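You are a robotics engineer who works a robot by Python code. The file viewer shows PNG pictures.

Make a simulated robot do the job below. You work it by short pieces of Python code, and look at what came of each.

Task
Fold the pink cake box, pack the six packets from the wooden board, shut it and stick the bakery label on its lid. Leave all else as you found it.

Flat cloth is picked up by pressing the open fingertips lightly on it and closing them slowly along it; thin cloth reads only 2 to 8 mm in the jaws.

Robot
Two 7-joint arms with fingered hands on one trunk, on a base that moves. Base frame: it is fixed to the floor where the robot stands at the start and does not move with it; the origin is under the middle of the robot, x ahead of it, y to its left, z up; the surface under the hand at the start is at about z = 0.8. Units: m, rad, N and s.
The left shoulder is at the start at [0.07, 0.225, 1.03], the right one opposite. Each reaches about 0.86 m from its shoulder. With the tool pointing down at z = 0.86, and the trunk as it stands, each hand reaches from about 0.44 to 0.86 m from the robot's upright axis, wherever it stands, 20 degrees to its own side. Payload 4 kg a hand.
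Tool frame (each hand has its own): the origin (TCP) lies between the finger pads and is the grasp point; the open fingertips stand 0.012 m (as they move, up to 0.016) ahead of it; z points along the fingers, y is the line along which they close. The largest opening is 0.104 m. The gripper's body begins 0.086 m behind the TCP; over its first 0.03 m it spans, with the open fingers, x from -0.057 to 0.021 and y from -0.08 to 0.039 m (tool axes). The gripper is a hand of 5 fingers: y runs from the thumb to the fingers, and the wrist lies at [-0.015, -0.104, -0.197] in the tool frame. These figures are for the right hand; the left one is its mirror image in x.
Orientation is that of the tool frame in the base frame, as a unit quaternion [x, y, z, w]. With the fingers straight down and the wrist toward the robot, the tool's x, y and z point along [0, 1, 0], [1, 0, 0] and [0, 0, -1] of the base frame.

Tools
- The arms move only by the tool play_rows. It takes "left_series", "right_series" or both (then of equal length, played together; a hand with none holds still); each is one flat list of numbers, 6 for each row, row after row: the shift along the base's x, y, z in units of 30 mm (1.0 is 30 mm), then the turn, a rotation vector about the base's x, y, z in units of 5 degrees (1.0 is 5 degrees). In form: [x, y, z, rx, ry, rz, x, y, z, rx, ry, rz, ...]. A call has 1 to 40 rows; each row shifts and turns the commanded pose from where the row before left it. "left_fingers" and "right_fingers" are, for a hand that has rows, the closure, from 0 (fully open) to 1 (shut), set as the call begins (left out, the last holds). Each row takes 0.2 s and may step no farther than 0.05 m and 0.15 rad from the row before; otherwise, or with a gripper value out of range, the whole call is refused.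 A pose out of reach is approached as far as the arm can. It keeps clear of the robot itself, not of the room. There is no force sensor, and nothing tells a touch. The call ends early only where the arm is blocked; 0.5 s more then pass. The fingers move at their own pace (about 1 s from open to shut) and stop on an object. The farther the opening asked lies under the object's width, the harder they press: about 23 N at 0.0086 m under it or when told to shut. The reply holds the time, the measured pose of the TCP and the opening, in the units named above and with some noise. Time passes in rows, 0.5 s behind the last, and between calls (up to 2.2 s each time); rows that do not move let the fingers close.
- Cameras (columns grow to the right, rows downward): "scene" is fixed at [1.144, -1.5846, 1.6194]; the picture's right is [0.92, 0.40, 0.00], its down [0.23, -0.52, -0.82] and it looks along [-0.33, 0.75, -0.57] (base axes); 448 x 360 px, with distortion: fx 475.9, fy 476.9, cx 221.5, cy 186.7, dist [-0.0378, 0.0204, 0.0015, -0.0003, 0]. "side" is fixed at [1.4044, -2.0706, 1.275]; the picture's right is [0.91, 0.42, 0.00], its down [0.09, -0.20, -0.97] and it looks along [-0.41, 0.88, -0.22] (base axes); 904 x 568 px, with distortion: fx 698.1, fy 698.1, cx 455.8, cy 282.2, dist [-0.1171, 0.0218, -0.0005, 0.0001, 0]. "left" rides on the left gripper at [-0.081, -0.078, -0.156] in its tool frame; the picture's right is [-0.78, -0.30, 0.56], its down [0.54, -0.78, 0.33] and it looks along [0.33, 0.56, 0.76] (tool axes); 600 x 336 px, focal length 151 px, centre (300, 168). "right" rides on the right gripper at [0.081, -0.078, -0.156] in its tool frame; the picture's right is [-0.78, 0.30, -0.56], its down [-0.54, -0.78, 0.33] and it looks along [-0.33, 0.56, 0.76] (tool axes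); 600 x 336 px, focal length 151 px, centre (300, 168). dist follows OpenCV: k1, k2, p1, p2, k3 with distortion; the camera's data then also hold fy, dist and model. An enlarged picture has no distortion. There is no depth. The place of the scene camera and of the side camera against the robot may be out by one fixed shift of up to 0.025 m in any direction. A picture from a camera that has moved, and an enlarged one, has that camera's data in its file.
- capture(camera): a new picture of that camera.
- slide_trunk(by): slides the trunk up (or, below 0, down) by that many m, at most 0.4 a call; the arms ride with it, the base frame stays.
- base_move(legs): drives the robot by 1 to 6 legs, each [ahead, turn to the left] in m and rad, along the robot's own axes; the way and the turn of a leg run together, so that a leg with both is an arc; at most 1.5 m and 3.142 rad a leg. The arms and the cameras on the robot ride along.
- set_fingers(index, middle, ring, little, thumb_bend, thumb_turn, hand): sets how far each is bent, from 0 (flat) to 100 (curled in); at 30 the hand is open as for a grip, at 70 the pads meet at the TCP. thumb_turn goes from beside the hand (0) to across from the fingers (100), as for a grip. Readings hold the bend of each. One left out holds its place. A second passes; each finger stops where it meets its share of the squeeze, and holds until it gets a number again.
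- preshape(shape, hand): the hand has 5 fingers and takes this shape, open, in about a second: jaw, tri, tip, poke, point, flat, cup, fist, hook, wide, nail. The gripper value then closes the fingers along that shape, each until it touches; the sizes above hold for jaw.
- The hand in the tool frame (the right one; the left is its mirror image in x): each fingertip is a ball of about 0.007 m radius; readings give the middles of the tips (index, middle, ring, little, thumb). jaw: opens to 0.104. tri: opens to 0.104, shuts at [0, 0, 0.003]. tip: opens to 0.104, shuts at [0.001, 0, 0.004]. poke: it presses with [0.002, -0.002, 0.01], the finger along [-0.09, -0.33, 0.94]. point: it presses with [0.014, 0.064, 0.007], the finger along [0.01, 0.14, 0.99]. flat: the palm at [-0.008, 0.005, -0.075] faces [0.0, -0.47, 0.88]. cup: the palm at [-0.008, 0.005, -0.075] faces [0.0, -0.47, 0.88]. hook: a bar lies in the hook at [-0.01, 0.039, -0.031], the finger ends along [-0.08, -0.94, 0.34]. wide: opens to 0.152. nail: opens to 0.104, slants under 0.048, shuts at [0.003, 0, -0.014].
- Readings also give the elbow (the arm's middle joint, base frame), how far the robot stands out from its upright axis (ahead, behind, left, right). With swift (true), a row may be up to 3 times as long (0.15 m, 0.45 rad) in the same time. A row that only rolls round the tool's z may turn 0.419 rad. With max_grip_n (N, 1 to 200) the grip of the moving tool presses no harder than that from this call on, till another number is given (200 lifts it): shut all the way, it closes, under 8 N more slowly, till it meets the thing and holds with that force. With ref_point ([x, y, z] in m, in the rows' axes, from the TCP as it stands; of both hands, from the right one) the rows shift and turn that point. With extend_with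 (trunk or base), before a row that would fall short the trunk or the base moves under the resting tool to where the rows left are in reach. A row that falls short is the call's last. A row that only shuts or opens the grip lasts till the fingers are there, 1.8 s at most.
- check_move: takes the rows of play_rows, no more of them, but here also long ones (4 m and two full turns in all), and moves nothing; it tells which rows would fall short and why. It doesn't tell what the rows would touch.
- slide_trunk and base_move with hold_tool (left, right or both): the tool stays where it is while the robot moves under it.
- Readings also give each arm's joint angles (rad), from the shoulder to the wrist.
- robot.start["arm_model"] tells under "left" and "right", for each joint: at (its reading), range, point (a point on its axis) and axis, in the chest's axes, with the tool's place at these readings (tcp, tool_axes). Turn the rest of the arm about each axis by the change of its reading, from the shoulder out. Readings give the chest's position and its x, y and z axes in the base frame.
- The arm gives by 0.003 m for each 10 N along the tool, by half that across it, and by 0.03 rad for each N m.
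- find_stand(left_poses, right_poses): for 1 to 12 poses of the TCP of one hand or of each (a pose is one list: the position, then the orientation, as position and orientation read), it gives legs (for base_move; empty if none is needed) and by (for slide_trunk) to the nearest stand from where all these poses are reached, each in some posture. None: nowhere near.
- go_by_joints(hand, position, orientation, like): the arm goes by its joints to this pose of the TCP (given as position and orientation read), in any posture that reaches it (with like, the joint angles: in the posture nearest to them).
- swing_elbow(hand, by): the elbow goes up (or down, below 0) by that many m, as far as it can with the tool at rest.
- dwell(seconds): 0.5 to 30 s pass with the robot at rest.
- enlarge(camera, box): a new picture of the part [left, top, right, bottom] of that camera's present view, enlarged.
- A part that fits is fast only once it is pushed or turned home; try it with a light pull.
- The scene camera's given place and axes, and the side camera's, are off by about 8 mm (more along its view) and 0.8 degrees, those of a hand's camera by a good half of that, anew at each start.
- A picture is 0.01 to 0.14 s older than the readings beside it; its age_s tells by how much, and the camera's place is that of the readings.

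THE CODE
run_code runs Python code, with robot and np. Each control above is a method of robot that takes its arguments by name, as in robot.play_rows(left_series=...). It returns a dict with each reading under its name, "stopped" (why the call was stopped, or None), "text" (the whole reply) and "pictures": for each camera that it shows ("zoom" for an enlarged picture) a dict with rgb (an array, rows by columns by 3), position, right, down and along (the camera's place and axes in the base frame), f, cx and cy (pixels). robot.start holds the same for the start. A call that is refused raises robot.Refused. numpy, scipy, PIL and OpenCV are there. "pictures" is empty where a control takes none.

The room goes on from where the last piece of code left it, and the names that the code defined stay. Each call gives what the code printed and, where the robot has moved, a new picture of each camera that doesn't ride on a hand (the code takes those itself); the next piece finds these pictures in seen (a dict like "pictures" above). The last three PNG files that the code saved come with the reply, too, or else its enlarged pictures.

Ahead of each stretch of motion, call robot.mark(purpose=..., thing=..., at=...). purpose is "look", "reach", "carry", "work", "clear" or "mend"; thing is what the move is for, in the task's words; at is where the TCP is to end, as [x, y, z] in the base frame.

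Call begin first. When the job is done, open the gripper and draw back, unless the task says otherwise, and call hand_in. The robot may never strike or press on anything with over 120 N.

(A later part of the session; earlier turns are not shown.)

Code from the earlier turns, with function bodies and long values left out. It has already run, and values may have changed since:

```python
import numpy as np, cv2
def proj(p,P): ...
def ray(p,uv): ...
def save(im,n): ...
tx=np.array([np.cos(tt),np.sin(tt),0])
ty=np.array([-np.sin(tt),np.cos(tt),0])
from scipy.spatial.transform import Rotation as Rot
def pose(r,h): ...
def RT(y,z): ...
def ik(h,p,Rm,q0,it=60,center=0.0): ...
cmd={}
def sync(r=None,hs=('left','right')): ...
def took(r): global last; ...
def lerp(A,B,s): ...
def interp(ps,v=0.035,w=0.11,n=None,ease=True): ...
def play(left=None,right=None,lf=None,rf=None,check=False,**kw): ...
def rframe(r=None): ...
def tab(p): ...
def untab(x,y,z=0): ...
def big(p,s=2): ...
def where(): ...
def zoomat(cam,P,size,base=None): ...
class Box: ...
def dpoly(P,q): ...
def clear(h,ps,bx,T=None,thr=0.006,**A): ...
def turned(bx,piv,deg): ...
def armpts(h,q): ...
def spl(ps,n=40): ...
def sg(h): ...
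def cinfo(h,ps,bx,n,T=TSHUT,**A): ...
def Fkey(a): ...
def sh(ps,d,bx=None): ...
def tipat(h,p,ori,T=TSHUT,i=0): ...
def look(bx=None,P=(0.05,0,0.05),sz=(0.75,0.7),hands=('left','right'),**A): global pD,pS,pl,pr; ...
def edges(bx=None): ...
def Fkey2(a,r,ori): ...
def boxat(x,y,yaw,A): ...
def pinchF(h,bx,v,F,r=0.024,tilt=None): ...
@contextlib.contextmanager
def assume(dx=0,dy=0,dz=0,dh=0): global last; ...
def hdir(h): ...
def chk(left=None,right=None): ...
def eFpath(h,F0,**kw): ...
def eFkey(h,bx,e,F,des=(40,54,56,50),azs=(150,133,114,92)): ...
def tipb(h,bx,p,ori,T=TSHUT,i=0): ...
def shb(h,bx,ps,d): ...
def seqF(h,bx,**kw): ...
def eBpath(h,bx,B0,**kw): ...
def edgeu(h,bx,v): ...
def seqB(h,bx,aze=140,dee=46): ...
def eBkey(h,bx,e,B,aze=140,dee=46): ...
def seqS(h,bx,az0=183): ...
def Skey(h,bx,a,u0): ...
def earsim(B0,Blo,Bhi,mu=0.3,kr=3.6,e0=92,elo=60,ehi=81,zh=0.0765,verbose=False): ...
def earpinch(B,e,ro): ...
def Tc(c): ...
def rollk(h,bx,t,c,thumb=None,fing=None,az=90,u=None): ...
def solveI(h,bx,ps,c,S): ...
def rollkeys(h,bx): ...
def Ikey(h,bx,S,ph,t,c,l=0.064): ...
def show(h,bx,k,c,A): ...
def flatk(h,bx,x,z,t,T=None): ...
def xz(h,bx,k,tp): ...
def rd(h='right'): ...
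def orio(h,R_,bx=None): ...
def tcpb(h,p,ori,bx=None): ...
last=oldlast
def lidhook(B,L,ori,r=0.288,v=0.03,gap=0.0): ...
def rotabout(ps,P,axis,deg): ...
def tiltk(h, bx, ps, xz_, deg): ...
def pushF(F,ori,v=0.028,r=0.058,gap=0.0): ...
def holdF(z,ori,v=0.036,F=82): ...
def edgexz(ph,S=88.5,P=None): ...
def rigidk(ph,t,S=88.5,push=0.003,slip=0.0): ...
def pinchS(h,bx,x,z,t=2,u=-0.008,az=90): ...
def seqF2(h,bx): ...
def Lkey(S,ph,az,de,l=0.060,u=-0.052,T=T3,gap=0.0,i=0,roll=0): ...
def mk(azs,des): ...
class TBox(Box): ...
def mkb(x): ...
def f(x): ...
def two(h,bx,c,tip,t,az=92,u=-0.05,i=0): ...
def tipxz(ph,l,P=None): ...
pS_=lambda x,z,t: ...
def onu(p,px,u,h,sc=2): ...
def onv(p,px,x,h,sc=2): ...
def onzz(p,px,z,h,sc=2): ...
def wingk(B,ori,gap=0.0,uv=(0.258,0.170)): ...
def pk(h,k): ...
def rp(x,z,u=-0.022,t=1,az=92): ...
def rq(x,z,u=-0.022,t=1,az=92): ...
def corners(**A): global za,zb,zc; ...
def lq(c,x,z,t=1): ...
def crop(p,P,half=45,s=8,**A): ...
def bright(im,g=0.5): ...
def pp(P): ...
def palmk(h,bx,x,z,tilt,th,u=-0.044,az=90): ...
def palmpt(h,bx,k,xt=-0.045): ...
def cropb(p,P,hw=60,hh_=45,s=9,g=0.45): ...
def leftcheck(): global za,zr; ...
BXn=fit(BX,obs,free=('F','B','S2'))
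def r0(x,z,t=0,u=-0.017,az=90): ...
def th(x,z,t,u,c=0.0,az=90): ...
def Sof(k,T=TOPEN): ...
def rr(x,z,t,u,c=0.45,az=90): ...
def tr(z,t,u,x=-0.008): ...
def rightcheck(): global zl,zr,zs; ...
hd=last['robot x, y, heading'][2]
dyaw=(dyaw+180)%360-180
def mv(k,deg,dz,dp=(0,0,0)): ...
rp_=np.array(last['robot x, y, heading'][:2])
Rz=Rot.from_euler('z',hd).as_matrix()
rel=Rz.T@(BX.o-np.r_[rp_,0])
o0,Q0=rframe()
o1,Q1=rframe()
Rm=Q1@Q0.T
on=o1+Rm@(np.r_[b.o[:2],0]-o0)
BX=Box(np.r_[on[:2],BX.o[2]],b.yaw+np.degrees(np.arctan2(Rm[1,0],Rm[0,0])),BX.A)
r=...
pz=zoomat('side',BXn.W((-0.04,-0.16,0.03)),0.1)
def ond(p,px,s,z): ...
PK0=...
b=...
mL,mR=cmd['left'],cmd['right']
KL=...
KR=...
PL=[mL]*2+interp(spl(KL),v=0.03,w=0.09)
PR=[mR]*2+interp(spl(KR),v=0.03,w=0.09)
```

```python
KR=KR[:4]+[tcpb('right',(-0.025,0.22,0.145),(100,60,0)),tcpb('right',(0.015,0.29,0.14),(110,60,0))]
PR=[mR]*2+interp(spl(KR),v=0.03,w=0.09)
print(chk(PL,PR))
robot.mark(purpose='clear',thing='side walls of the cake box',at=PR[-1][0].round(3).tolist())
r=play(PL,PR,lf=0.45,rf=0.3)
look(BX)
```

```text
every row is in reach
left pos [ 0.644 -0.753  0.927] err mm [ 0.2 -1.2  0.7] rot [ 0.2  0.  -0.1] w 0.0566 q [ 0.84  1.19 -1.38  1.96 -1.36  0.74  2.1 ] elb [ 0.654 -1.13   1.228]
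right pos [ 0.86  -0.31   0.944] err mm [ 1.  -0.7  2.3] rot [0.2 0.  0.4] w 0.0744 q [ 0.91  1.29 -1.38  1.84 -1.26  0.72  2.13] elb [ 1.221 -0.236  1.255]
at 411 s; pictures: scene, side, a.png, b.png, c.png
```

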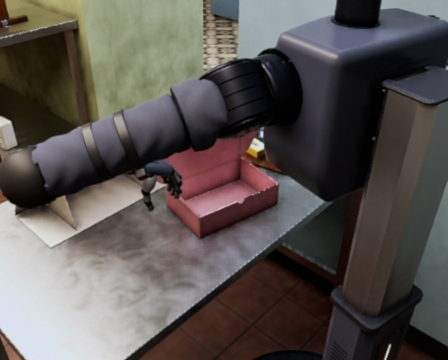

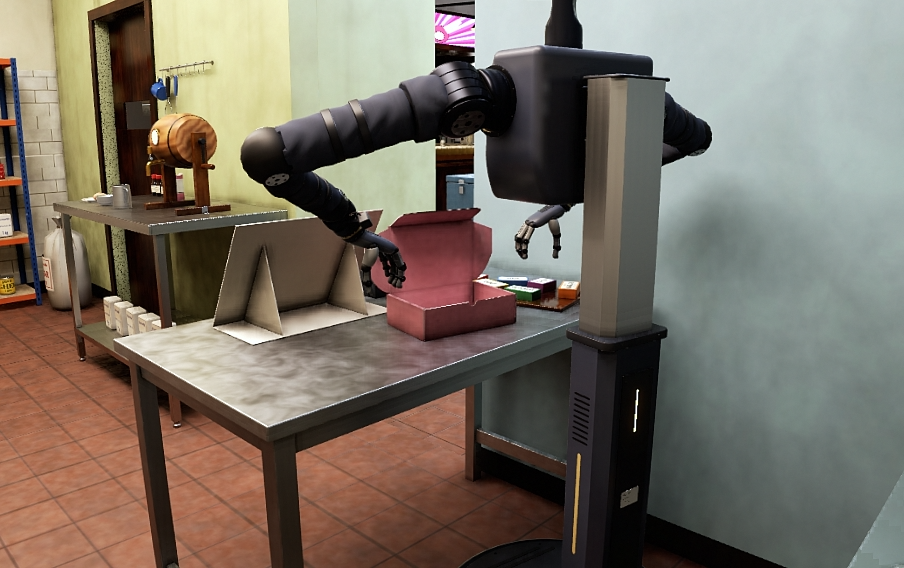

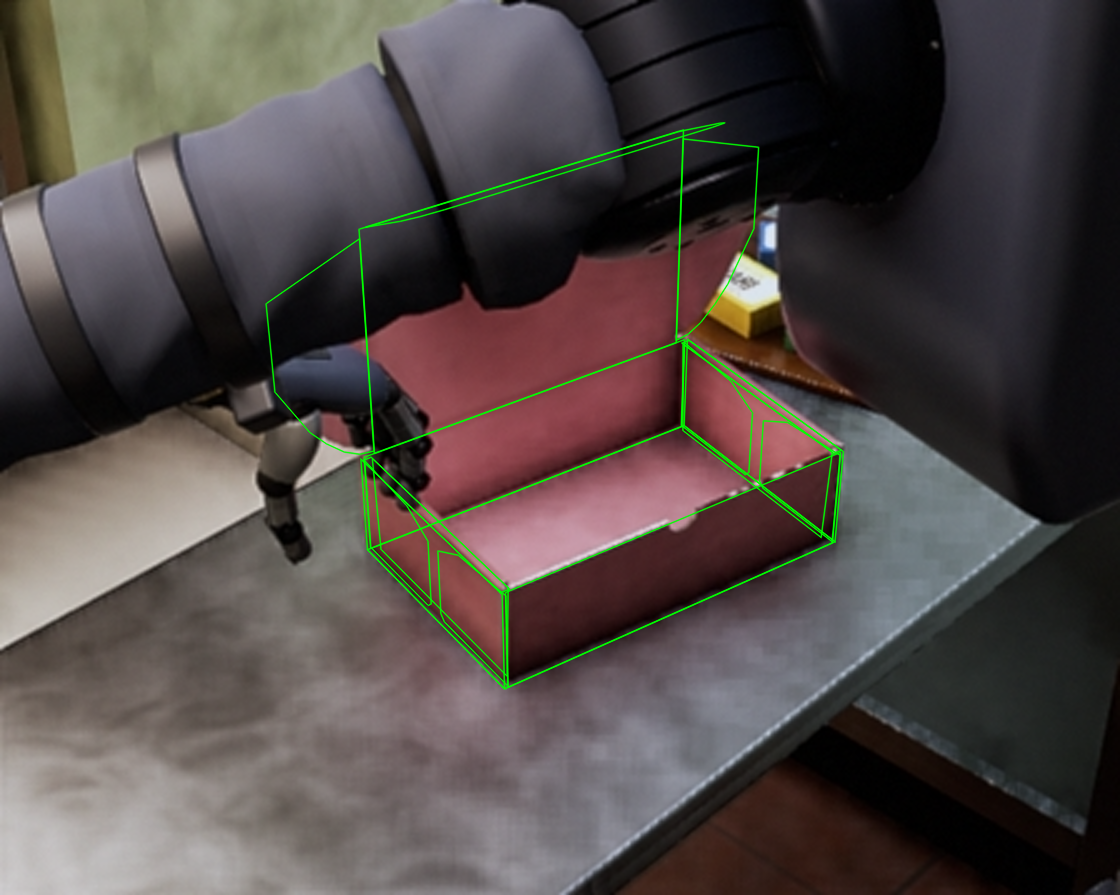

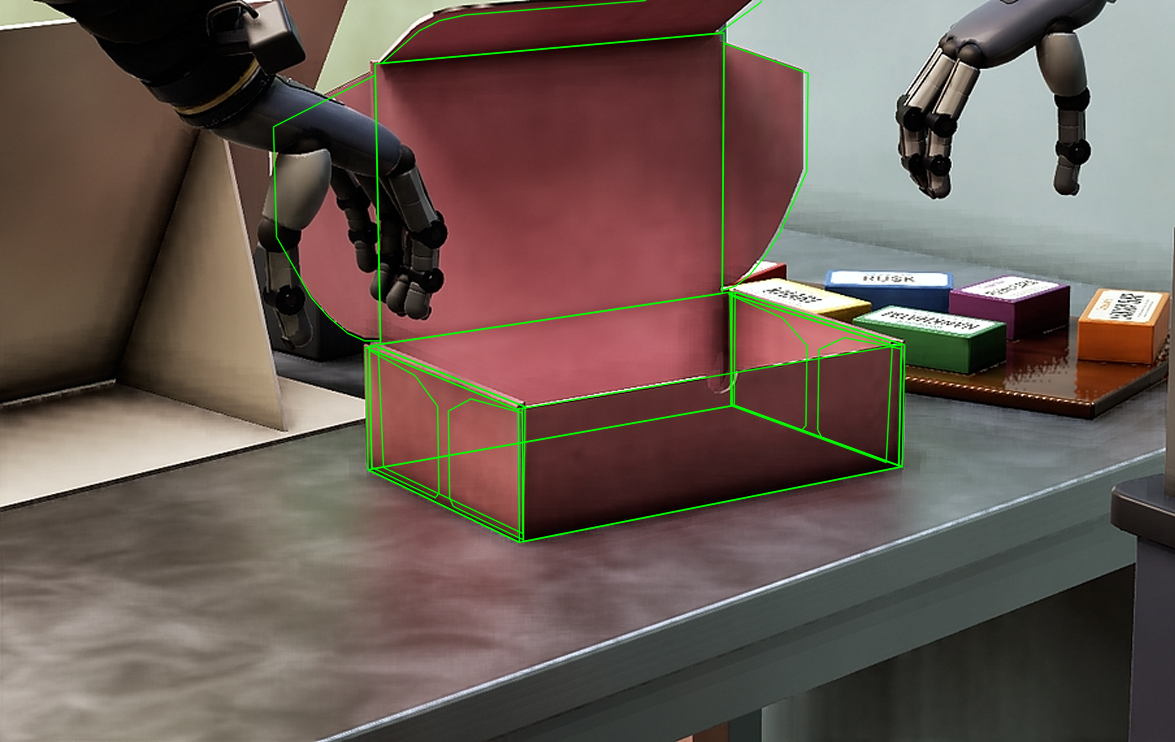

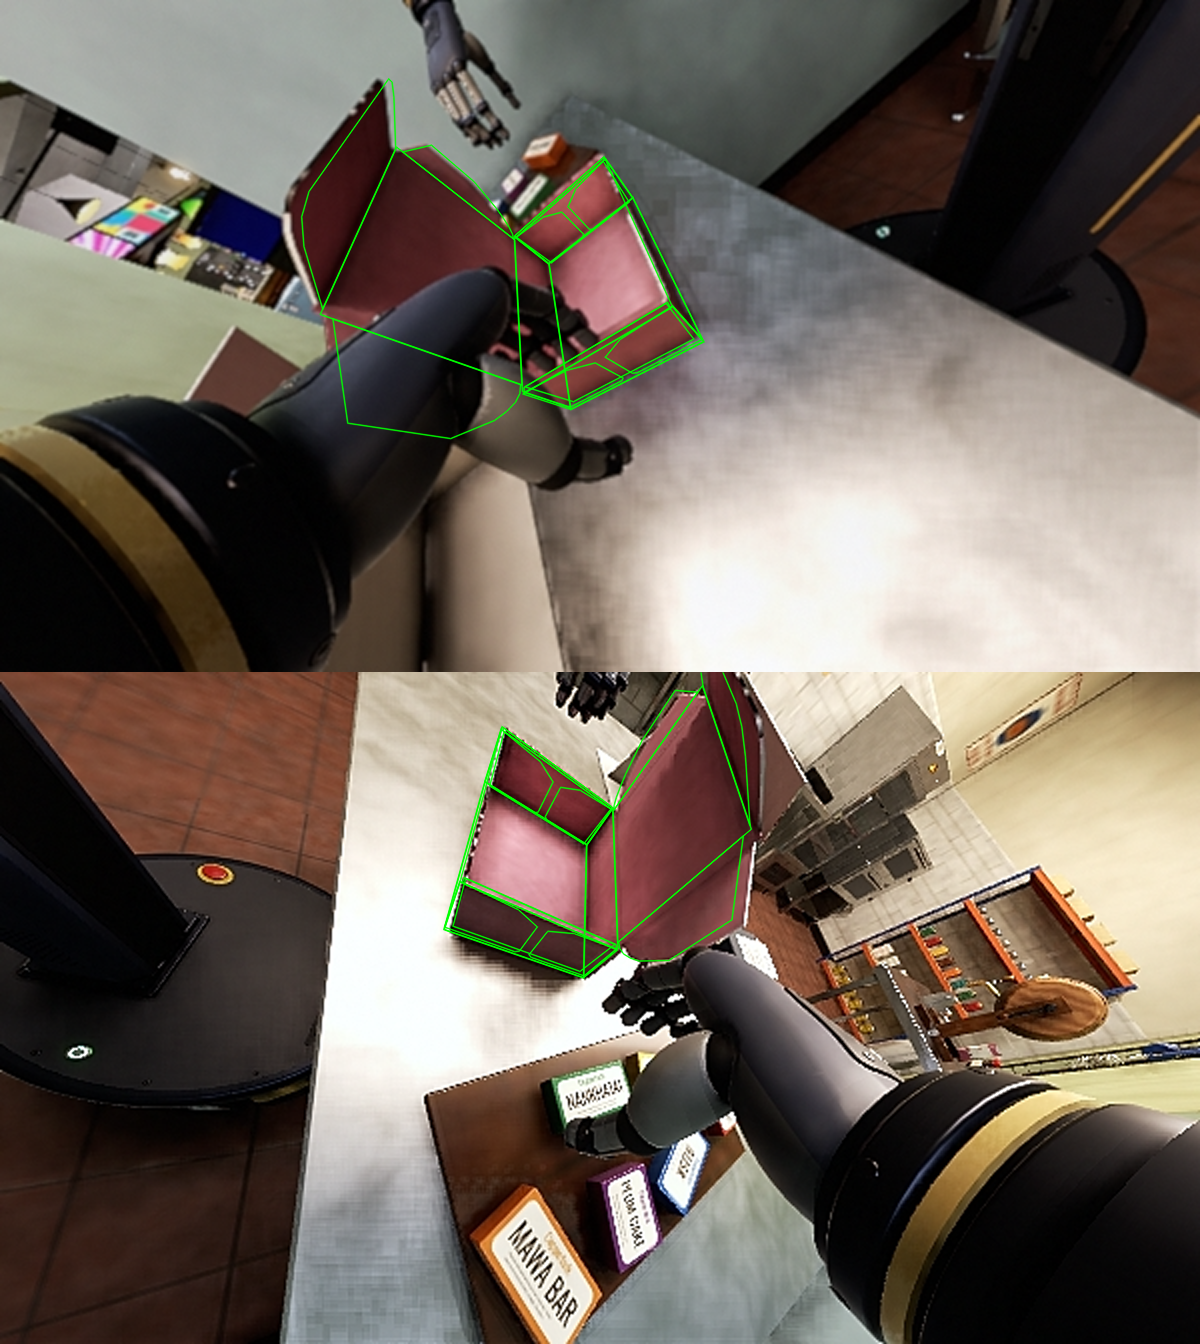

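```python
def topv(p,z,x0=0.54,x1=1.02,y0=-0.12,y1=0.24,s=2200):
    xs=np.arange(x0,x1,1/s); ys=np.arange(y1,y0,-1/s); X,Y=np.meshgrid(xs,ys)
    P=np.array(untab(0,0,z))[None,:]+X.reshape(-1,1)*np.array(tx)[None,:]+Y.reshape(-1,1)*np.array(ty)[None,:]
    q=proj(p,P).astype(np.float32).reshape(*X.shape,2)
    im=cv2.remap(p['rgb'],q[...,0],q[...,1],cv2.INTER_CUBIC)
    for x in np.arange(np.ceil(x0*20)/20,x1,0.05): cv2.line(im,(int((x-x0)*s),0),(int((x-x0)*s),8),(0,255,255),1); cv2.putText(im,'%.2f'%x,(int((x-x0)*s)-14,22),0,0.4,(0,255,255),1)
    for y in np.arange(np.ceil(y0*20)/20,y1,0.05): cv2.line(im,(0,int((y1-y)*s)),(8,int((y1-y)*s)),(0,255,255),1); cv2.putText(im,'%.2f'%y,(10,int((y1-y)*s)+4),0,0.4,(0,255,255),1)
    return im
zr=zoomat('right',untab(0.83,0.07,0.83),0.45)
zs=zoomat('side',untab(0.77,0.06,0.83),0.1)
save(topv(zr,0.838),'a'); save(topv(zs,0.838),'b'); save(big(zs,1.3),'c')
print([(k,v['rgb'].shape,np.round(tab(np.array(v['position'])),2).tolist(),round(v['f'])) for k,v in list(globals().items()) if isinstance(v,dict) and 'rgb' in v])
```

```text
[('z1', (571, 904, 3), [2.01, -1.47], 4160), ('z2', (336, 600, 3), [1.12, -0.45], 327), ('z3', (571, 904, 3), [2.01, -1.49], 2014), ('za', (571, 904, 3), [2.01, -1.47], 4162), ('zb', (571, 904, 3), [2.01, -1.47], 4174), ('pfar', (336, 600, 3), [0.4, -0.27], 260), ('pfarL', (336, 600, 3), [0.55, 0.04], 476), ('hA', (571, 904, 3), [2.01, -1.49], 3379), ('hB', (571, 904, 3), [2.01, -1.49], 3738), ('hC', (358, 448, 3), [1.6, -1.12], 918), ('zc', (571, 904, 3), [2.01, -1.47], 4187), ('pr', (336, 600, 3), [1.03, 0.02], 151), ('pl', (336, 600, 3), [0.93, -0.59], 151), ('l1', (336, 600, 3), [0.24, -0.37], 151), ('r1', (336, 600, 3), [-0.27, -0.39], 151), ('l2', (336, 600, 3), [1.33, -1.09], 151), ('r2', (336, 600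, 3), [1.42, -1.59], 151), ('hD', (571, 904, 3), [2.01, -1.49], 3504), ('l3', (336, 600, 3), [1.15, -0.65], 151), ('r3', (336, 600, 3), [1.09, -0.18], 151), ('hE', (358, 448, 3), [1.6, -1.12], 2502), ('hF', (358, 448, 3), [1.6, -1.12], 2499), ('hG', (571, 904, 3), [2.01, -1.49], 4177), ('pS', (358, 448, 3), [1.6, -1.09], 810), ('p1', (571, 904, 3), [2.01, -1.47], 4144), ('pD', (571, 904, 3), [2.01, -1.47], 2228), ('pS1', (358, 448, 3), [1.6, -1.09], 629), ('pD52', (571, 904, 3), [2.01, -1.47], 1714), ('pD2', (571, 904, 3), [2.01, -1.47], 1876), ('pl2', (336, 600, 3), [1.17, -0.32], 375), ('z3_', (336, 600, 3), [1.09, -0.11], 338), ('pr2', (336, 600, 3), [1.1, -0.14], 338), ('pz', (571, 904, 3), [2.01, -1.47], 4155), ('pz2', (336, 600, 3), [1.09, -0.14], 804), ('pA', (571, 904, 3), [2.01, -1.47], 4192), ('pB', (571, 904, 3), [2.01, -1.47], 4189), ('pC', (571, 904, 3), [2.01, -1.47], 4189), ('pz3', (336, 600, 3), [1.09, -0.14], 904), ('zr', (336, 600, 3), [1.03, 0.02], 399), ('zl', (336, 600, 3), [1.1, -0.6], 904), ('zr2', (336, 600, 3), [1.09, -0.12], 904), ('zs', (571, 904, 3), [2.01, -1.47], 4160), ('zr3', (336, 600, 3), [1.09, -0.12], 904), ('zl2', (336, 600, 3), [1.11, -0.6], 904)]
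at 411 s; pictures: a.png, b.png, c.png
```

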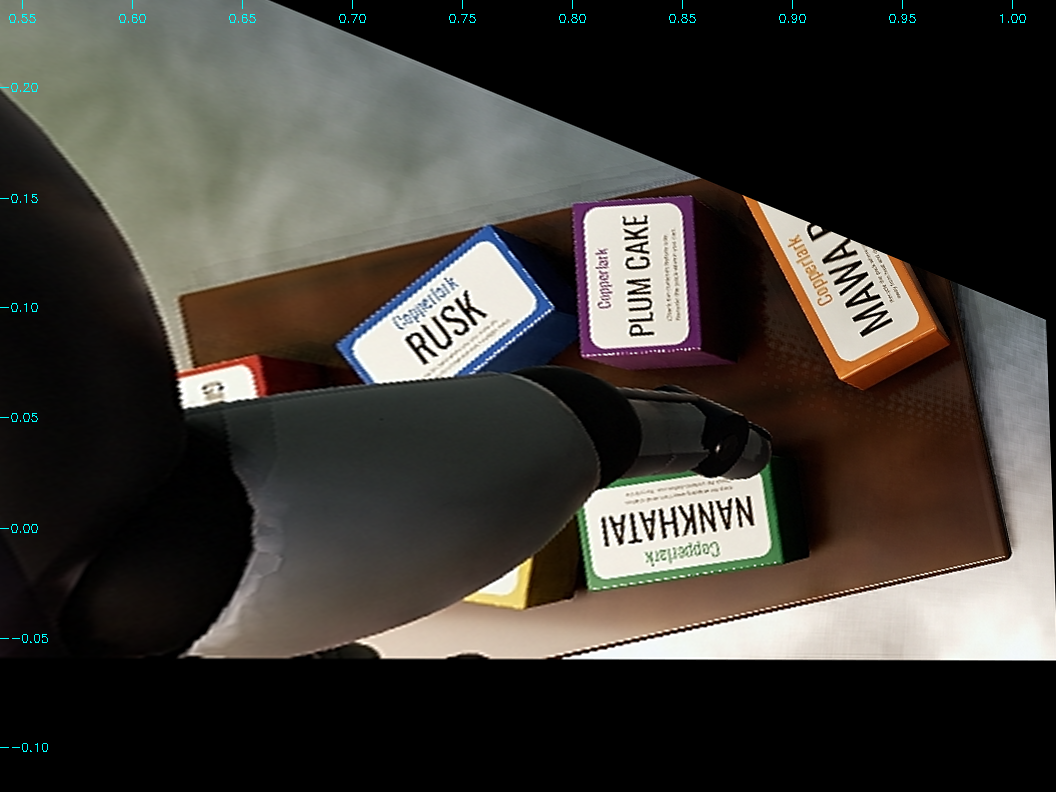

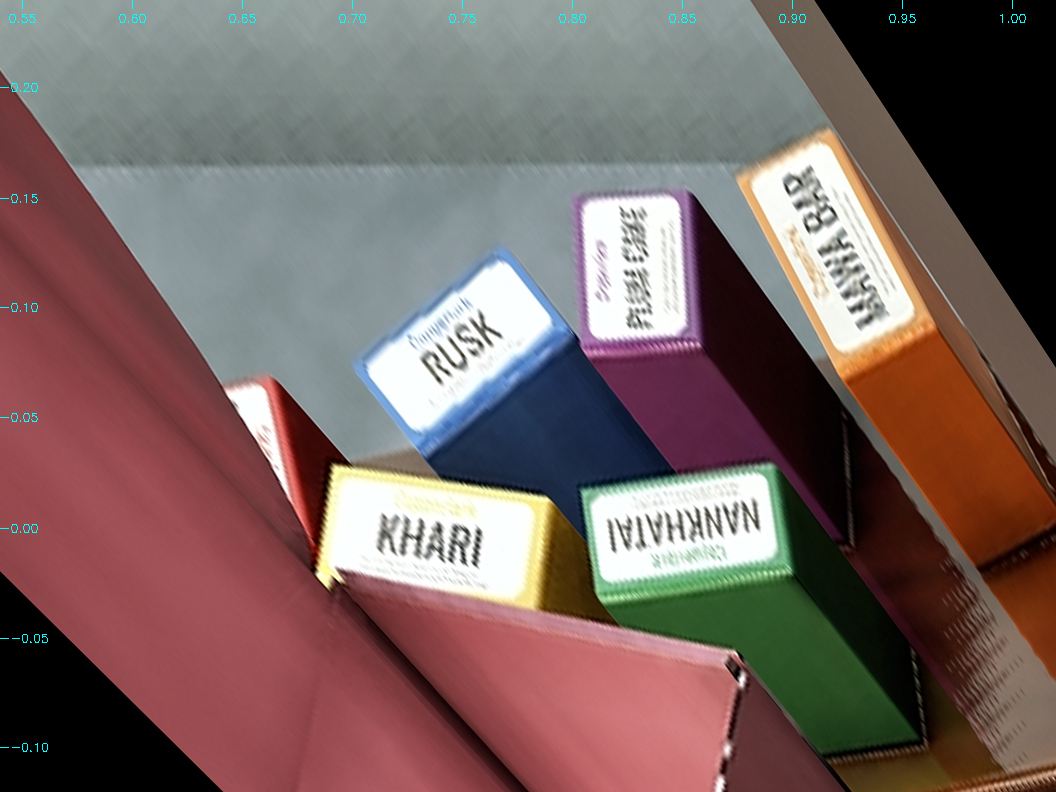

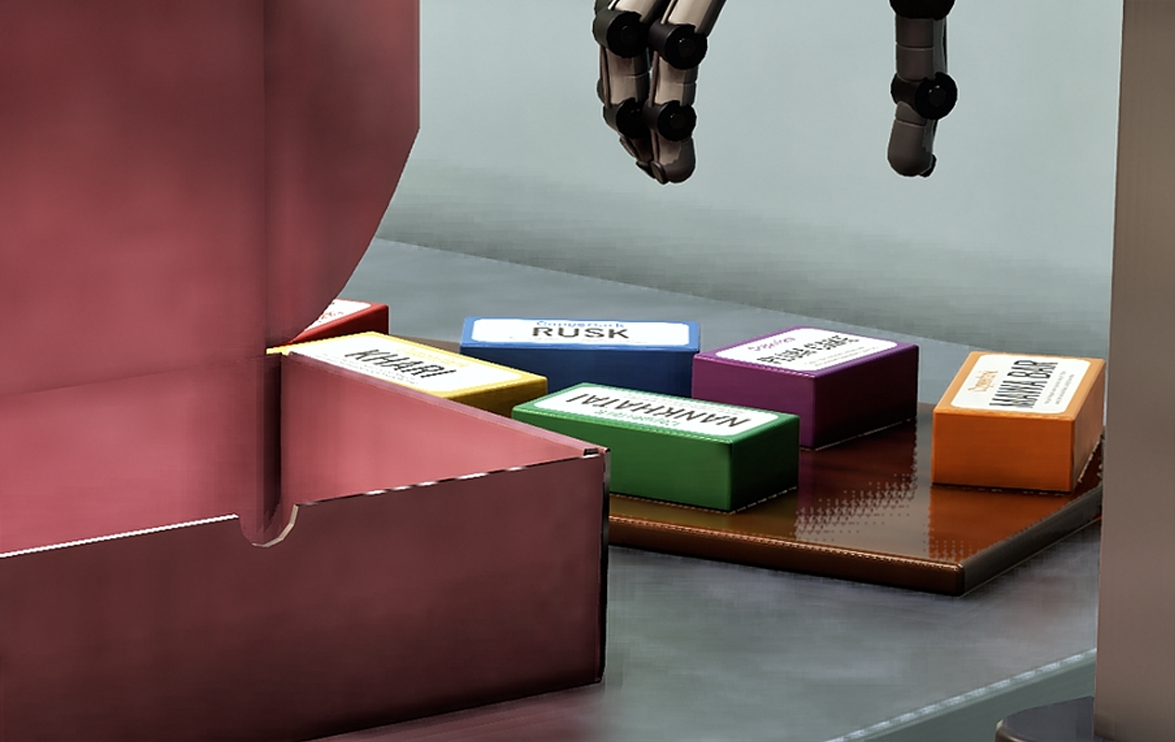

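```python
PKT={'green':dict(c=(0.8485,0.002),L=0.0895,W=0.050,a=8,top=0.837),'orange':dict(c=(0.920,0.127),L=0.102,W=0.050,a=118,top=0.838),'yellow':dict(c=(0.733,0.0),L=0.101,W=0.051,a=-8.5,top=0.837),
     'purple':dict(c=(0.829,0.116),L=0.0695,W=0.053,a=92.5,top=0.839),'blue':dict(c=(0.739,0.092),L=0.0895,W=0.049,a=38,top=0.8345),'red':dict(c=(0.640,0.033),L=0.085,W=0.05,a=103,top=0.8355)}
def Rg(ydeg,tilt,roll):
    # tool y along ydeg (table frame), fingers down; tilt>0 lowers the thumb, roll>0 moves the wrist to the index side
    y=np.array(tx)*np.cos(np.radians(ydeg))+np.array(ty)*np.sin(np.radians(ydeg)); R0=RT(y,[0,0,-1])
    return Rot.from_rotvec(R0[:,1]*np.radians(-roll)).as_matrix()@R0@Rot.from_rotvec([np.radians(-tilt),0,0]).as_matrix()
R_=Rg(258,8,15); print(BX.R.T@(R_@np.array([-0.015,-0.104,-0.197])),BX.R.T@(R_@Tc(0.53).T))
```

```text
[-0.032 -0.13   0.178] [[-0.005  0.011  0.027  0.037  0.003]
 [ 0.032  0.032  0.033  0.028 -0.031]
 [-0.004 -0.     0.008  0.026 -0.01 ]]
at 411 s; pictures: none, as the robot has not moved
```

```python
ZB=0.812
def dirT(a): return np.array(tx)*np.cos(np.radians(a))+np.array(ty)*np.sin(np.radians(a))
def pick(n,ydeg,tilt,roll,hz=0.016,off=0.004):
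    k=PKT[n]; R_=Rg(ydeg,tilt,roll); left=dirT(ydeg+90)   # index side
    return (np.array(untab(*k['c'],ZB+hz))+left*off,R_)
def place(n,pk_,ydeg,az,u,v,zb):
    # turn about the packet's centre so that tool y has box azimuth az, bottom at box height zb
    k=PKT[n]; C=np.array(untab(*k['c'],ZB)); ynew=BX.yaw+19.2+180-az; d=(ynew-ydeg+180)%360-180
    p,R_=rotabout(pk_,C,[0,0,1],d); return (p-C+BX.W((u,v,zb)),R_)
PLAN={'green':(278,2,15,90,0.004,0.001),'orange':(208,5,15,90,0.072,0.001),'yellow':(261.5,-3,15,90,-0.064,0.001),'red':(193,5,15,90,0.072,0.028),'blue':(128,2,15,90,0.004,0.027),'purple':(182.5,-3,15,90,-0.064,0.027)}
KP={}
for n,(yd,t,ro,az,v,zb) in PLAN.items():
    a=pick(n,yd,t,ro); b=place(n,a,yd,az,0.0,v,zb); KP[n]=(a,b)
    up_=(b[0]+[0,0,0.085],b[1])
    print(n,pk('right',a),pk('right',b),clear('right',b,BX,Tc(0.46),0.014),clear('right',up_,BX,Tc(0.46),0.02))
for n in PLAN:
    a,b=KP[n]; ps=interp([cmd['right'],(a[0]+[0,0,0.08],a[1]),a,(a[0]+[0,0,0.09],a[1]),(b[0]+[0,0,0.085],b[1]),b],v=0.04,w=0.14)
    print(n,len(ps),chk(None,ps))
```

```text
green ([0.077, -0.289, 0.027], [94.0, 57.0, -28.0]) ([-0.004, 0.004, 0.017], [114.0, 57.0, -28.0]) {'base:thtip': 3, 'base:f1tip': 6, 'base:f0tip': 2, 'table:f0tip': 5} {'T:wrist': 12}
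orange ([0.034, -0.422, 0.027], [162.0, 54.0, -26.0]) ([-0.004, 0.072, 0.017], [112.0, 54.0, -26.0]) {'base:thtip': 1, 'base:f1tip': 8, 'base:f0tip': 4, 'eF1:f1tip': 9, 'eF1:f0': 13, 'eF1:f0tip': 13, 'eF1:f1': 0, 'eB1:f1tip': 6, 'eB1:f2tip': 8, 'eB1:f2': 4, 'eB1:f1': 2, 'S1:f1tip': 9, 'S1:f2tip': 10, 'S1:f2': 6, 'S1:f1': 2, 'P1:f2': 3, 'P1:f3': 13, 'P1:f1': -2, 'I1:f3tip': 12, 'I1:f1tip': 2, 'I1:f2tip': 4, 'I1:f0': 9, 'I1:f2': 0, 'I1:f3': 12, 'I1:f0tip': 9, 'I1:f1': -5, 'table:thtip': 3} {'T:wrist': 12}
yellow ([0.189, -0.262, 0.027], [116.0, 61.0, -32.0]) ([-0.004, -0.064, 0.017], [119.0, 61.0, -32.0]) {'base:thtip': 6, 'base:f1tip': 3, 'base:f2tip': 11, 'base:f0tip': -1, 'table:f0tip': 2} {'T:wrist': 16}
red ([0.29, -0.271, 0.027], [177.0, 54.0, -26.0]) ([-0.004, 0.072, 0.044], [112.0, 54.0, -26.0]) {'eF1:f1tip': 9, 'eF1:f0': 13, 'eF1:f0tip': 13, 'eF1:f1': 7, 'eB1:f1tip': 6, 'eB1:f2tip': 8, 'eB1:f2': 8, 'eB1:f1': 6, 'S1:f1tip': 9, 'S1:f2tip': 10, 'S1:f2': 7, 'S1:f1': 2, 'P1:f3tip': 12, 'P1:f1tip': 14, 'P1:f2tip': 8, 'P1:f0': 11, 'P1:f2': 1, 'P1:f1': -4, 'I1:f3tip': 12, 'I1:f1tip': 2, 'I1:f2tip': 4, 'I1:f0': 9, 'I1:f2': 1, 'I1:f0tip': 9, 'I1:f1': -4} {'T:palm': 12, 'T:wrist': 5}
blue ([0.209, -0.35, 0.027], [244.0, 57.0, -28.0]) ([-0.004, 0.004, 0.043], [114.0, 57.0, -28.0]) {} {'T:palm': 12, 'T:wrist': 5}
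purple ([0.123, -0.392, 0.027], [195.0, 61.0, -32.0]) ([-0.004, -0.064, 0.043], [119.0, 61.0, -32.0]) {} {'T:palm': 11, 'T:wrist': 10}
green 21 every row is in reach
orange 24 every row is in reach
yellow 19 every row is in reach
red 26 every row is in reach
blue 38 right hand would fall short: row 9, 10, 11, 12, 13, 14, 15 (row 9: joint 5, 7 at its end (1 is at the shoulder); short by 0.007 m and 0.07 rad; another posture of the arm reaches the last pose; with extend_with the robot looks for a place from which the rows a
purple 25 every row is in reach
at 411 s; pictures: scene, side
```

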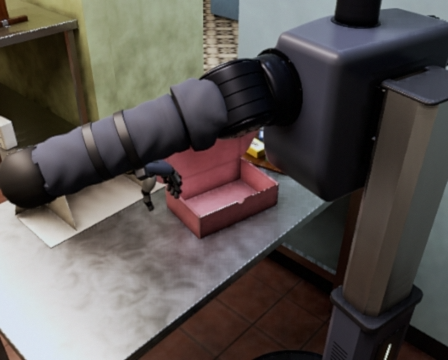

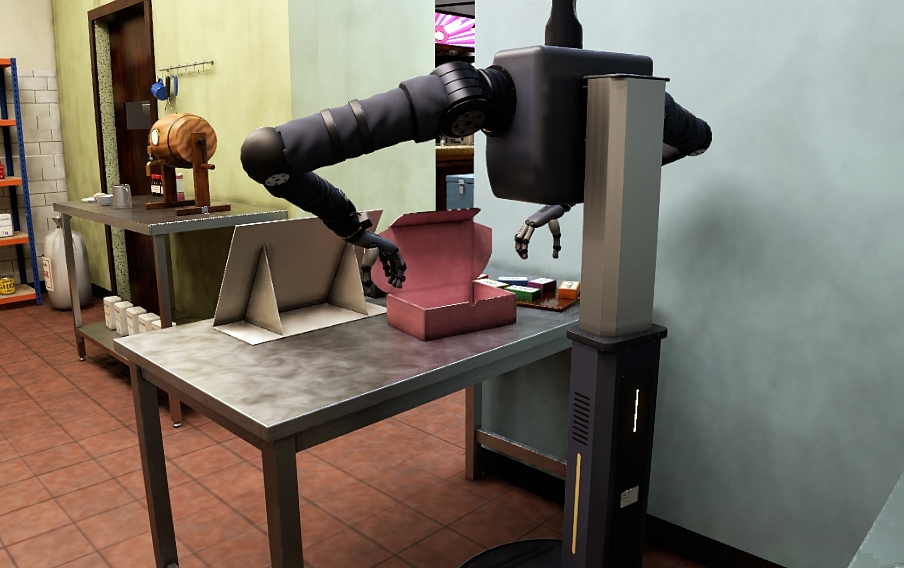

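```python
PLAN={'green':(278,1,17,90,-0.009,0.001,0.004),'orange':(208,3,17,90,0.060,0.001,0.004),'yellow':(261.5,-1,17,90,-0.078,0.001,0.004),'red':(193,3,17,90,0.060,0.028,0.004),'blue':(218,3,0,180,-0.009,0.026,0.008),'purple':(182.5,-1,17,90,-0.078,0.026,0.004)}
UC=-0.006
def keys(n):
    yd,t,ro,az,v,zb,off=PLAN[n]; a=pick(n,yd,t,ro,0.017,off); return a,place(n,a,yd,az,UC,v,zb+0.001)
def atz(k,z): return (np.r_[k[0][:2],z],k[1])
ZT=0.906
def carrypath(a,b):
    m=lerp(a,b,0.5)
    return [a,atz(a,a[0][2]+0.025),atz(lerp(a,b,0.12),ZT-0.025),atz(lerp(a,b,0.35),ZT),atz(lerp(a,b,0.75),ZT+0.002),atz(lerp(a,b,0.97),ZT-0.008),atz(b,b[0][2]+0.03),b]
def pkcorners(n,a,k):
    q=PKT[n]; C=np.array(untab(*q['c'],ZB)); P=np.array([C+dirT(q['a'])*q['L']/2*i+dirT(q['a']+90)*q['W']/2*j for i in np.linspace(-1,1,7) for j in np.linspace(-1,1,5)])
    return k[0]+(P-a[0])@a[1]@k[1].T
def pkclear(n,a,k):
    P=pkcorners(n,a,k); P=np.r_[P,P+[0,0,0.026]]
    return {m:round(dpoly(P,q).min()*1000) for m,q in BX.polys().items() if m!='base' and m[0]!='e' and dpoly(P,q).min()<0.012}
for n in PLAN:
    a,b=keys(n); ps=interp(spl(carrypath(a,b),60),v=0.04,w=0.14)
    c_=0.46 if n!='blue' else 0.08
    print(n,len(ps),chk(None,interp([cmd['right'],atz(a,ZT),a],v=0.04,w=0.14)+ps),{k:v for k,v in clear('right',b,BX,Tc(c_),0.010).items() if k[0]!='e'})
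    for k in spl(carrypath(a,b),25)[:-2]:
        c1_={m:v for m,v in clear('right',k,BX,Tc(c_),0.010).items() if m[0] not in 'ebt'}; c2_=pkclear(n,a,k)
        if c1_ or c2_: print('    ',pk('right',k)[0],c1_,c2_)
```

```text
green 12 every row is in reach {'base:thtip': 5, 'base:f1tip': 8, 'base:f0tip': 4, 'table:f0tip': 6}
     [0.062, -0.242, 0.087] {'W2:f3': 5} {}
     [0.058, -0.227, 0.094] {'W2:f3tip': -3, 'W2:f2tip': 9, 'W2:f2': 10, 'W2:f3': -4} {}
     [0.053, -0.213, 0.1] {'W2:f3tip': -4, 'W2:palm': 8, 'W2:f2tip': 7, 'W2:f3': -1} {'W2': 11}
     [0.049, -0.198, 0.104] {'W2:f3tip': 0, 'W2:palm': 10, 'W2:f2tip': 10, 'W2:f3': 3} {'W2': 4}
     [0.044, -0.183, 0.105] {'W2:f3tip': 4, 'W2:f3': 7} {'W2': 0}
     [0.039, -0.167, 0.105] {'L:f3tip': 8, 'W2:f3tip': 8} {'L': 10, 'W2': -1}
     [0.034, -0.152, 0.106] {} {'L': 6, 'W2': -1}
     [0.03, -0.137, 0.106] {} {'L': 8, 'W2': 2}
     [0.025, -0.121, 0.106] {} {'L': 10, 'W2': 7}
orange 16 every row is in reach {'base:thtip': 4, 'base:f1tip': 9, 'base:f0tip': 5, 'P1:f1': 7, 'I1:f1': 6, 'table:thtip': 6}
yellow 11 every row is in reach {'base:thtip': 6, 'base:f1tip': 6, 'base:f0tip': 2, 'S2:th': 9, 'P2:th': 2, 'I2:thtip': 4, 'I2:th': 2, 'table:f0tip': 5}
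     [0.136, -0.213, 0.1] {'W2:palm': 4, 'W2:f0': 5} {}
     [0.125, -0.202, 0.104] {'W2:palm': -8, 'W2:f0': -6} {'W2': 10}
     [0.114, -0.192, 0.105] {'W2:palm': -13, 'W2:f0': -9, 'W2:f1': 3} {'W2': 1}
     [0.102, -0.182, 0.105] {'L:f1': 3, 'W2:palm': -18, 'W2:th': 8, 'W2:f0': -9, 'W2:f0tip': -1, 'W2:f1': -8} {'W2': 2}
     [0.091, -0.171, 0.106] {'L:palm': 7, 'L:f1tip': 5, 'L:f0': 4, 'L:f2': 6, 'L:f0tip': 3, 'L:f1': -9, 'W2:palm': -17, 'W2:f1tip': 4, 'W2:th': 3, 'W2:f0': -3, 'W2:f2': -1, 'W2:f0tip': -7, 'W2:f1': -6} {'W2': 6}
     [0.079, -0.16, 0.106] {'L:palm': 2, 'L:f1tip': -7, 'L:f2tip': 8, 'L:f0': 9, 'L:f2': -9, 'L:f3': 10, 'L:f0tip': 3, 'L:f1': -8, 'W2:palm': -18, 'W2:f1tip': -4, 'W2:th': 8, 'W2:f2tip': 9, 'W2:f0': 9, 'W2:f2': -9, 'W2:f3': 5, 'W2:f0tip': 3, 'W2:f1': 2} {'L': 11, 'W2': 1}
     [0.067, -0.149, 0.106] {'L:f3tip': 7, 'L:palm': -2, 'L:f1tip': -2, 'L:f2tip': -3, 'L:f2': -9, 'L:f3': -5, 'L:f1': 3, 'W2:f3tip': 10, 'W2:palm': -12, 'W2:f1tip': 2, 'W2:f2tip': 6, 'W2:f2': 5, 'W2:f3': -7} {'L': 2, 'W2': 1}
     [0.055, -0.138, 0.106] {'L:f3tip': -4, 'L:palm': 0, 'L:f1tip': 9, 'L:f2tip': -6, 'L:f2': -1, 'L:f3': -9, 'W2:palm': 0, 'W2:f3': 0} {'L': 7, 'W2': 7}
     [0.044, -0.128, 0.106] {'L:f3tip': -4, 'L:f2tip': 6, 'L:f3': -1} {'L': 3, 'W2': 2}
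     [0.032, -0.116, 0.106] {'L:f3tip': 8} {'L': 0, 'W2': 0}
     [0.018, -0.104, 0.104] {} {'L': 12, 'W2': 12}
     [-0.007, -0.081, 0.088] {'P2:thtip': 5, 'I2:thtip': 5} {}
     [-0.009, -0.079, 0.071] {'S2:thtip': 9, 'P2:thtip': 3, 'P2:th': 9, 'I2:thtip': 3, 'I2:th': 9} {}
     [-0.01, -0.078, 0.052] {'P2:th': 5, 'I2:thtip': 4, 'I2:th': 4} {}
red 15 every row is in reach {'P1:f1': 7, 'I1:f1': 7}
     [0.264, -0.243, 0.075] {'W2:cam': 6} {}
     [0.249, -0.226, 0.082] {'W2:cam': -12} {}
     [0.236, -0.212, 0.089] {'W2:cam': -26} {}
     [0.222, -0.196, 0.095] {'W2:cam': -10} {}
     [0.208, -0.181, 0.1] {'W2:cam': 3} {}
     [0.194, -0.166, 0.104] {'W2:wrist': 9} {}
     [0.18, -0.15, 0.105] {'W2:wrist': -2} {}
     [0.166, -0.135, 0.105] {'L:wrist': 9, 'W2:palm': 4, 'W2:wrist': -13} {}
     [0.152, -0.119, 0.105] {'L:palm': -2, 'L:th': 8, 'L:wrist': -6, 'T:palm': 8, 'T:wrist': -2, 'W2:palm': -9, 'W2:th': 7, 'W2:wrist': -23} {}
     [0.138, -0.104, 0.106] {'L:palm': -20, 'L:th': -7, 'L:wrist': -19, 'T:palm': -3, 'T:wrist': -15, 'W2:palm': -22, 'W2:th': -5, 'W2:wrist': -28} {'L': 6}
     [0.124, -0.088, 0.106] {'L:palm': -20, 'L:th': -15, 'L:wrist': -24, 'T:palm': -9, 'T:wrist': -26, 'W2:palm': -18, 'W2:th': -1, 'W2:wrist': -24} {'L': 0}
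     [0.11, -0.073, 0.106] {'L:thtip': -1, 'L:palm': -23, 'L:th': -10, 'L:f0': -4, 'L:wrist': -17, 'T:palm': -13, 'T:wrist': -32, 'W2:palm': -13, 'W2:wrist': -15} {'L': 0}
     [0.096, -0.057, 0.106] {'L:thtip': -7, 'L:palm': -17, 'L:th': -3, 'L:f0': -8, 'L:wrist': -5, 'L:f0tip': 8, 'L:f1': 0, 'T:palm': -9, 'T:wrist': -36, 'W2:palm': 4, 'W2:wrist': -2} {'L': 1}
     [0.082, -0.042, 0.106] {'L:thtip': 5, 'L:palm': -17, 'L:th': 10, 'L:f0': -7, 'L:f2': -1, 'L:wrist': 6, 'L:f0tip': -8, 'L:f1': -9, 'T:palm': -4, 'T:wrist': -33} {'L': 0}
     [0.068, -0.026, 0.106] {'L:palm': -14, 'L:f1tip': -6, 'L:f2tip': 8, 'L:f0': 9, 'L:f2': -8, 'L:f3': -3, 'L:f0tip': 3, 'L:f1': -9, 'T:palm': 2, 'T:wrist': -28} {'L': -1}
     [0.054, -0.01, 0.106] {'L:f3tip': 1, 'L:palm': 1, 'L:f1tip': 3, 'L:f2tip': -8, 'L:f2': -9, 'L:f3': -9, 'L:f1': 6, 'T:palm': 8, 'T:wrist': -20} {'L': -1}
     [0.038, 0.006, 0.105] {'L:f3tip': -4, 'L:f2tip': 5, 'L:f2': 8, 'L:f3': -1, 'T:wrist': -9} {'L': 0}
     [0.024, 0.023, 0.103] {'T:wrist': 1} {'L': 11}
blue 14 every row is in reach {}
     [0.116, -0.205, 0.105] {'W2:palm': 9} {}
     [0.106, -0.189, 0.105] {'W2:palm': -10, 'W2:th': 1} {'W2': 8}
     [0.096, -0.172, 0.106] {'W2:palm': -15, 'W2:th': 5} {'W2': 3}
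     [0.086, -0.155, 0.106] {'W2:palm': -17} {'W2': 0}
     [0.076, -0.139, 0.106] {'L:palm': -7, 'L:f0': 3, 'W2:palm': -15, 'W2:f0': 4} {'L': 0, 'W2': 1}
     [0.066, -0.122, 0.106] {'L:palm': -13, 'L:f0': -6, 'L:f1': 5, 'W2:palm': -14, 'W2:f2': 3, 'W2:f3': -1, 'W2:f1': 5} {'L': 3, 'W2': 0}
     [0.056, -0.105, 0.106] {'L:palm': -11, 'L:f0': -9, 'L:f2': -5, 'L:f1': -5, 'T:wrist': 6, 'W2:palm': -8, 'W2:f2': -8, 'W2:f3': -7, 'W2:f1': 7} {'L': 0, 'W2': 5}
     [0.046, -0.089, 0.106] {'L:f3tip': 9, 'L:palm': -1, 'L:f1tip': 9, 'L:f0': -8, 'L:f2': -9, 'L:f3': -5, 'L:f0tip': 2, 'L:f1': -5, 'T:wrist': 8, 'W2:f3tip': 9, 'W2:palm': 5, 'W2:f2': 3, 'W2:f3': -8} {'L': 0, 'W2': 8}
     [0.036, -0.071, 0.106] {'L:f3tip': -3, 'L:palm': 10, 'L:f1tip': -1, 'L:f2tip': 3, 'L:f0': -9, 'L:f2': -7, 'L:f3': -8, 'L:f0tip': -8, 'L:f1': -7, 'W2:f3tip': 9, 'W2:f3': 5} {'L': 0}
     [0.025, -0.053, 0.105] {'L:f3tip': -5, 'L:f1tip': -9, 'L:f2tip': -9, 'L:f0': 2, 'L:f2': -9, 'L:f3': 0, 'L:f0tip': -2, 'L:f1': -8} {'L': 10}
     [0.014, -0.035, 0.103] {'L:f3tip': 7, 'L:f1tip': 1, 'L:f2tip': 1, 'L:f2': 1, 'L:f0tip': 8, 'L:f1': -2} {}
     [0.005, -0.02, 0.099] {'L:f1': 8} {}
purple 13 every row is in reach {'P2:th': 5, 'I2:thtip': 4, 'I2:th': 4}
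     [0.062, -0.248, 0.105] {'W2:f1': 8} {}
     [0.055, -0.233, 0.106] {'W2:f2': 8, 'W2:f1': -8} {}
     [0.049, -0.218, 0.106] {'W2:f1tip': 7, 'W2:f2': -9, 'W2:f3': 8, 'W2:f1': -5} {}
     [0.043, -0.202, 0.106] {'W2:f3tip': -2, 'W2:palm': 10, 'W2:f1tip': 3, 'W2:f2tip': -6, 'W2:f2': -9, 'W2:f3': -9, 'W2:f1': 3} {}
     [0.036, -0.187, 0.106] {'W2:f3tip': -8, 'W2:f2tip': -2, 'W2:f2': -1, 'W2:f3': -6} {'W2': 8}
     [0.03, -0.172, 0.106] {'W2:f3tip': -1, 'W2:f2tip': 7, 'W2:f2': 8, 'W2:f3': 1} {'W2': 8}
     [0.023, -0.157, 0.106] {'W2:f3tip': 7, 'W2:f3': 9} {}
     [0.003, -0.109, 0.103] {} {'S2': 11, 'P2': 11, 'I2': 11}
     [-0.003, -0.095, 0.099] {} {'S2': 11, 'P2': 7, 'I2': 7}
     [-0.008, -0.084, 0.093] {'P2:thtip': 7, 'I2:thtip': 7} {}
at 411 s; pictures: scene, side
```

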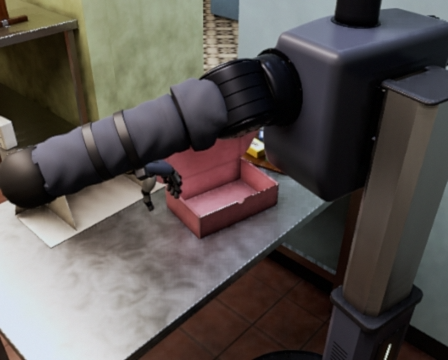

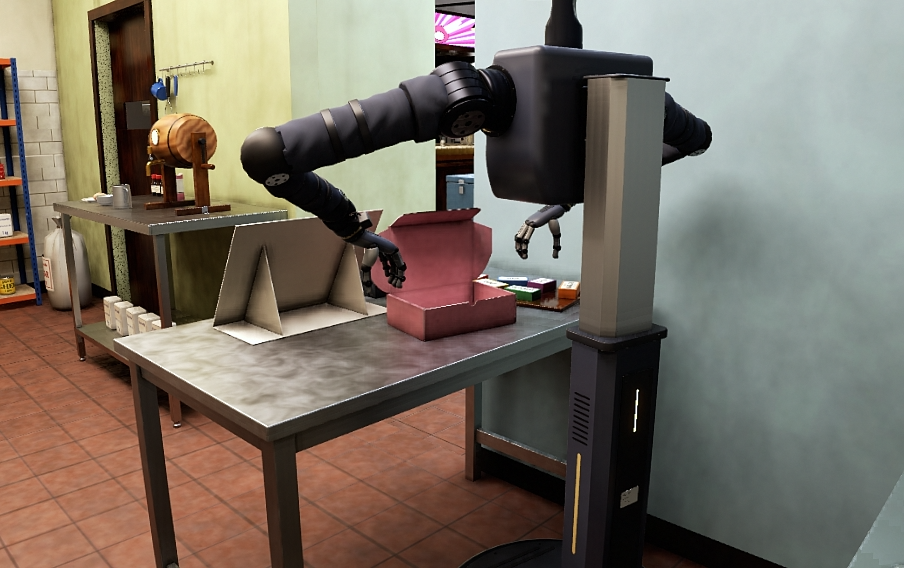

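```python
for n,v in dict(green=-0.007,blue=-0.007,orange=0.062,red=0.062,yellow=-0.076,purple=-0.076).items():
    p=list(PLAN[n]); p[4]=v; PLAN[n]=tuple(p)
def bk(p,R_): return (BX.W(p),R_)
def vias(a,b):
    la,lb=BX.loc(a[0]),BX.loc(b[0]); R_=lambda f: lerp(a,b,f)[1]; V=[atz(a,a[0][2]+0.022)]
    if la[0]>0.15:
        V+=[bk((la[0]-0.03,min(la[1]-0.005,-0.28),0.078),R_(0.04)),bk((0.10,min(la[1],-0.29),0.098),R_(0.3)),bk((0.0,-0.25,0.107),R_(0.65))]
    elif la[1]<-0.35:
        V+=[bk((la[0]-0.015,la[1]+0.03,0.08),R_(0.08)),bk((0.0,-0.27,0.106),R_(0.6))]
    else:
        V+=[bk((la[0]-0.025,la[1]+0.008,0.08),R_(0.1)),bk((0.0,-0.235,0.106),R_(0.5))]
    V+=[bk((-0.024,-0.15,0.11),R_(0.92))]
    if lb[1]>-0.03: V+=[bk((-0.024,lb[1]-0.04,0.108),R_(1))]
    V+=[bk((lb[0]-0.004,lb[1]-0.002,0.098 if lb[1]<-0.03 else 0.088),R_(1)),atz(b,max(b[0][2]+0.018,0.86))]
    return V
def audit(ps,c_,n=None,a=None,thr=0.010,q=None):
    out={}; o,Q=rframe(); zc=last['chest position'][2]; q=np.array(last['right_joint angles']) if q is None else q; pol=BX.polys()
    for k in ps:
        for m,v in clear('right',k,BX,Tc(c_),thr).items():
            if m[0] not in 'ebt': out[m]=min(out.get(m,99),v)
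        if n:
            for m,v in pkclear(n,a,k).items(): out['pk:'+m]=min(out.get('pk:'+m,99),v)
        q,e,pts=ik('right',Q.T@(k[0]-o)-[0,0,zc],Q.T@k[1],q,center=0.1,it=20); P,r_=armpts('right',q)
        for m in ('T','W2','L'):
            d=round((dpoly(P,pol[m])-r_).min()*1000)
            if d<25: out['arm:'+m]=min(out.get('arm:'+m,99),d)
        wy=max((P@ty+r_).max(),0)
        if wy>0.27: out['wall']=round(max(out.get('wall',0),wy),3)
    return out
for n in PLAN:
    a,b=keys(n); S_=spl([a]+vias(a,b)+[b],70); ps=interp(S_,v=0.04,w=0.14)
    print(n,len(ps),chk(None,interp([cmd['right'],atz(a,ZT),a],v=0.04,w=0.14)+ps)[:100],audit(S_[::2],0.46 if n!='blue' else 0.08,n,a))
```

```text
green 13 every row is in reach {}
orange 17 every row is in reach {'P1:f1': 4, 'I1:f1': 4, 'P1:f2': 9, 'I1:f2': 9}
yellow 14 every row is in reach {'P2:thtip': 6, 'I2:thtip': 6, 'P2:th': 6, 'I2:th': 6}
red 19 every row is in reach {'W2:cam': 6, 'P1:f1': 8, 'I1:f1': 8}
blue 16 right hand would fall short: row 17, 18, 19, 20, 21, 22, 23 (row 17: joint 5, 7 at its end (1 is at  {}
purple 15 every row is in reach {'P2:thtip': 7, 'I2:thtip': 6, 'P2:th': 7, 'I2:th': 6}
at 411 s; pictures: scene, side
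```

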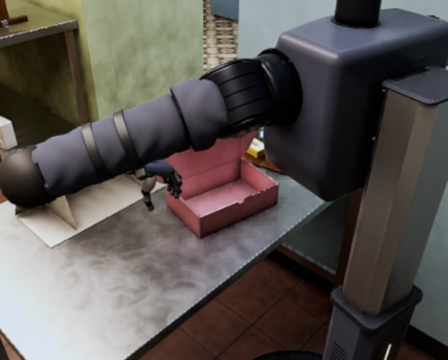

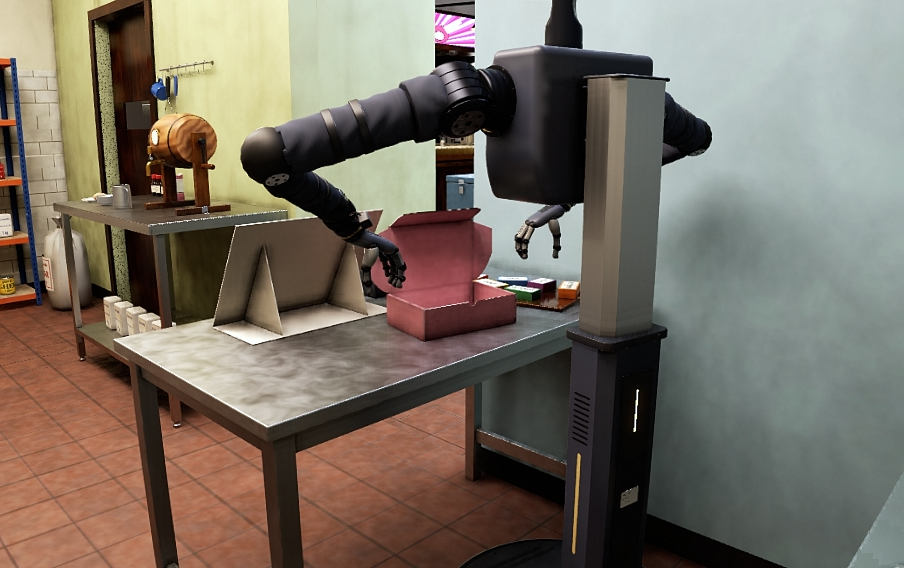

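```python
def cfor(w): return float(np.clip(1-(w-0.001)/0.104,0,1))
def grab(n,w):
    r=play(None,[cmd['right']],rf=cfor(w-0.007),max_grip_n=14); rd('right'); return last['right_gripper_width']
def carry(n,a,b,V=None):
    ps=interp(spl([a]+(V or vias(a,b))+[b],70),v=0.036,w=0.13)
    ps=ps[:-1]+[lerp(ps[-2],b,0.6),b]
    t=chk(None,ps)
    if 'every row' not in t: print(t); return False
    robot.mark(purpose='carry',thing=n+' packet',at=b[0].round(3).tolist())
    r=play(None,ps); rd('right'); return not r['stopped']
n='green'; a,b=keys(n)
ps=interp(spl([cmd['right'],atz(lerp(cmd['right'],a,0.85),0.885),atz(a,0.855),a]),v=0.03,w=0.11)
print(chk(None,ps),audit(ps,0.3))
robot.mark(purpose='reach',thing='green packet',at=a[0].round(3).tolist())
r=play(None,ps); w=grab(n,PKT[n]['W'])
if 0.042<w<0.056: carry(n,a,b)
look(BX)
```

```text
every row is in reach {}
right pos [ 0.807 -0.279  0.831] err mm [ 0.9 -0.6  2.2] rot [-0.1  0.  -0.1] w 0.0744 q [ 0.8   0.92 -1.31  1.24 -1.07  0.98  1.02] elb [ 1.133 -0.254  1.173]
right pos [ 0.806 -0.279  0.831] err mm [ 0.6 -0.9  2.2] rot [ 0.1 -0.1 -0.1] w 0.0437 q [ 0.8   0.92 -1.32  1.24 -1.07  0.98  1.02] elb [ 1.133 -0.252  1.172]
[53.0, 53.0, 54.0, 58.0, 53.0, 100.0] x,z: [(-0.131, 0.024), (-0.126, 0.029), (-0.12, 0.038), (-0.12, 0.053), (-0.185, 0.026)] u [0.062 0.077 0.091 0.103 0.087] err [-1.   0.4  2.2]
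right pos [ 0.736 -0.565  0.823] err mm [ 1.5 -0.3  2.4] rot [-0.1 -0.4 -0.1] w 0.039 q [ 0.6   0.56 -1.35  1.76 -2.38  0.69  2.62] elb [ 1.078 -0.323  1.083]
[54.0, 54.0, 54.0, 54.0, 55.0, 100.0] x,z: [(0.152, 0.016), (0.153, 0.022), (0.154, 0.03), (0.156, 0.046), (0.096, 0.018)] u [-0.017 -0.001  0.015  0.026 -0.011] err [-1.4 -0.5  2.4]
at 419 s; pictures: scene, side, a.png, b.png, c.png
```

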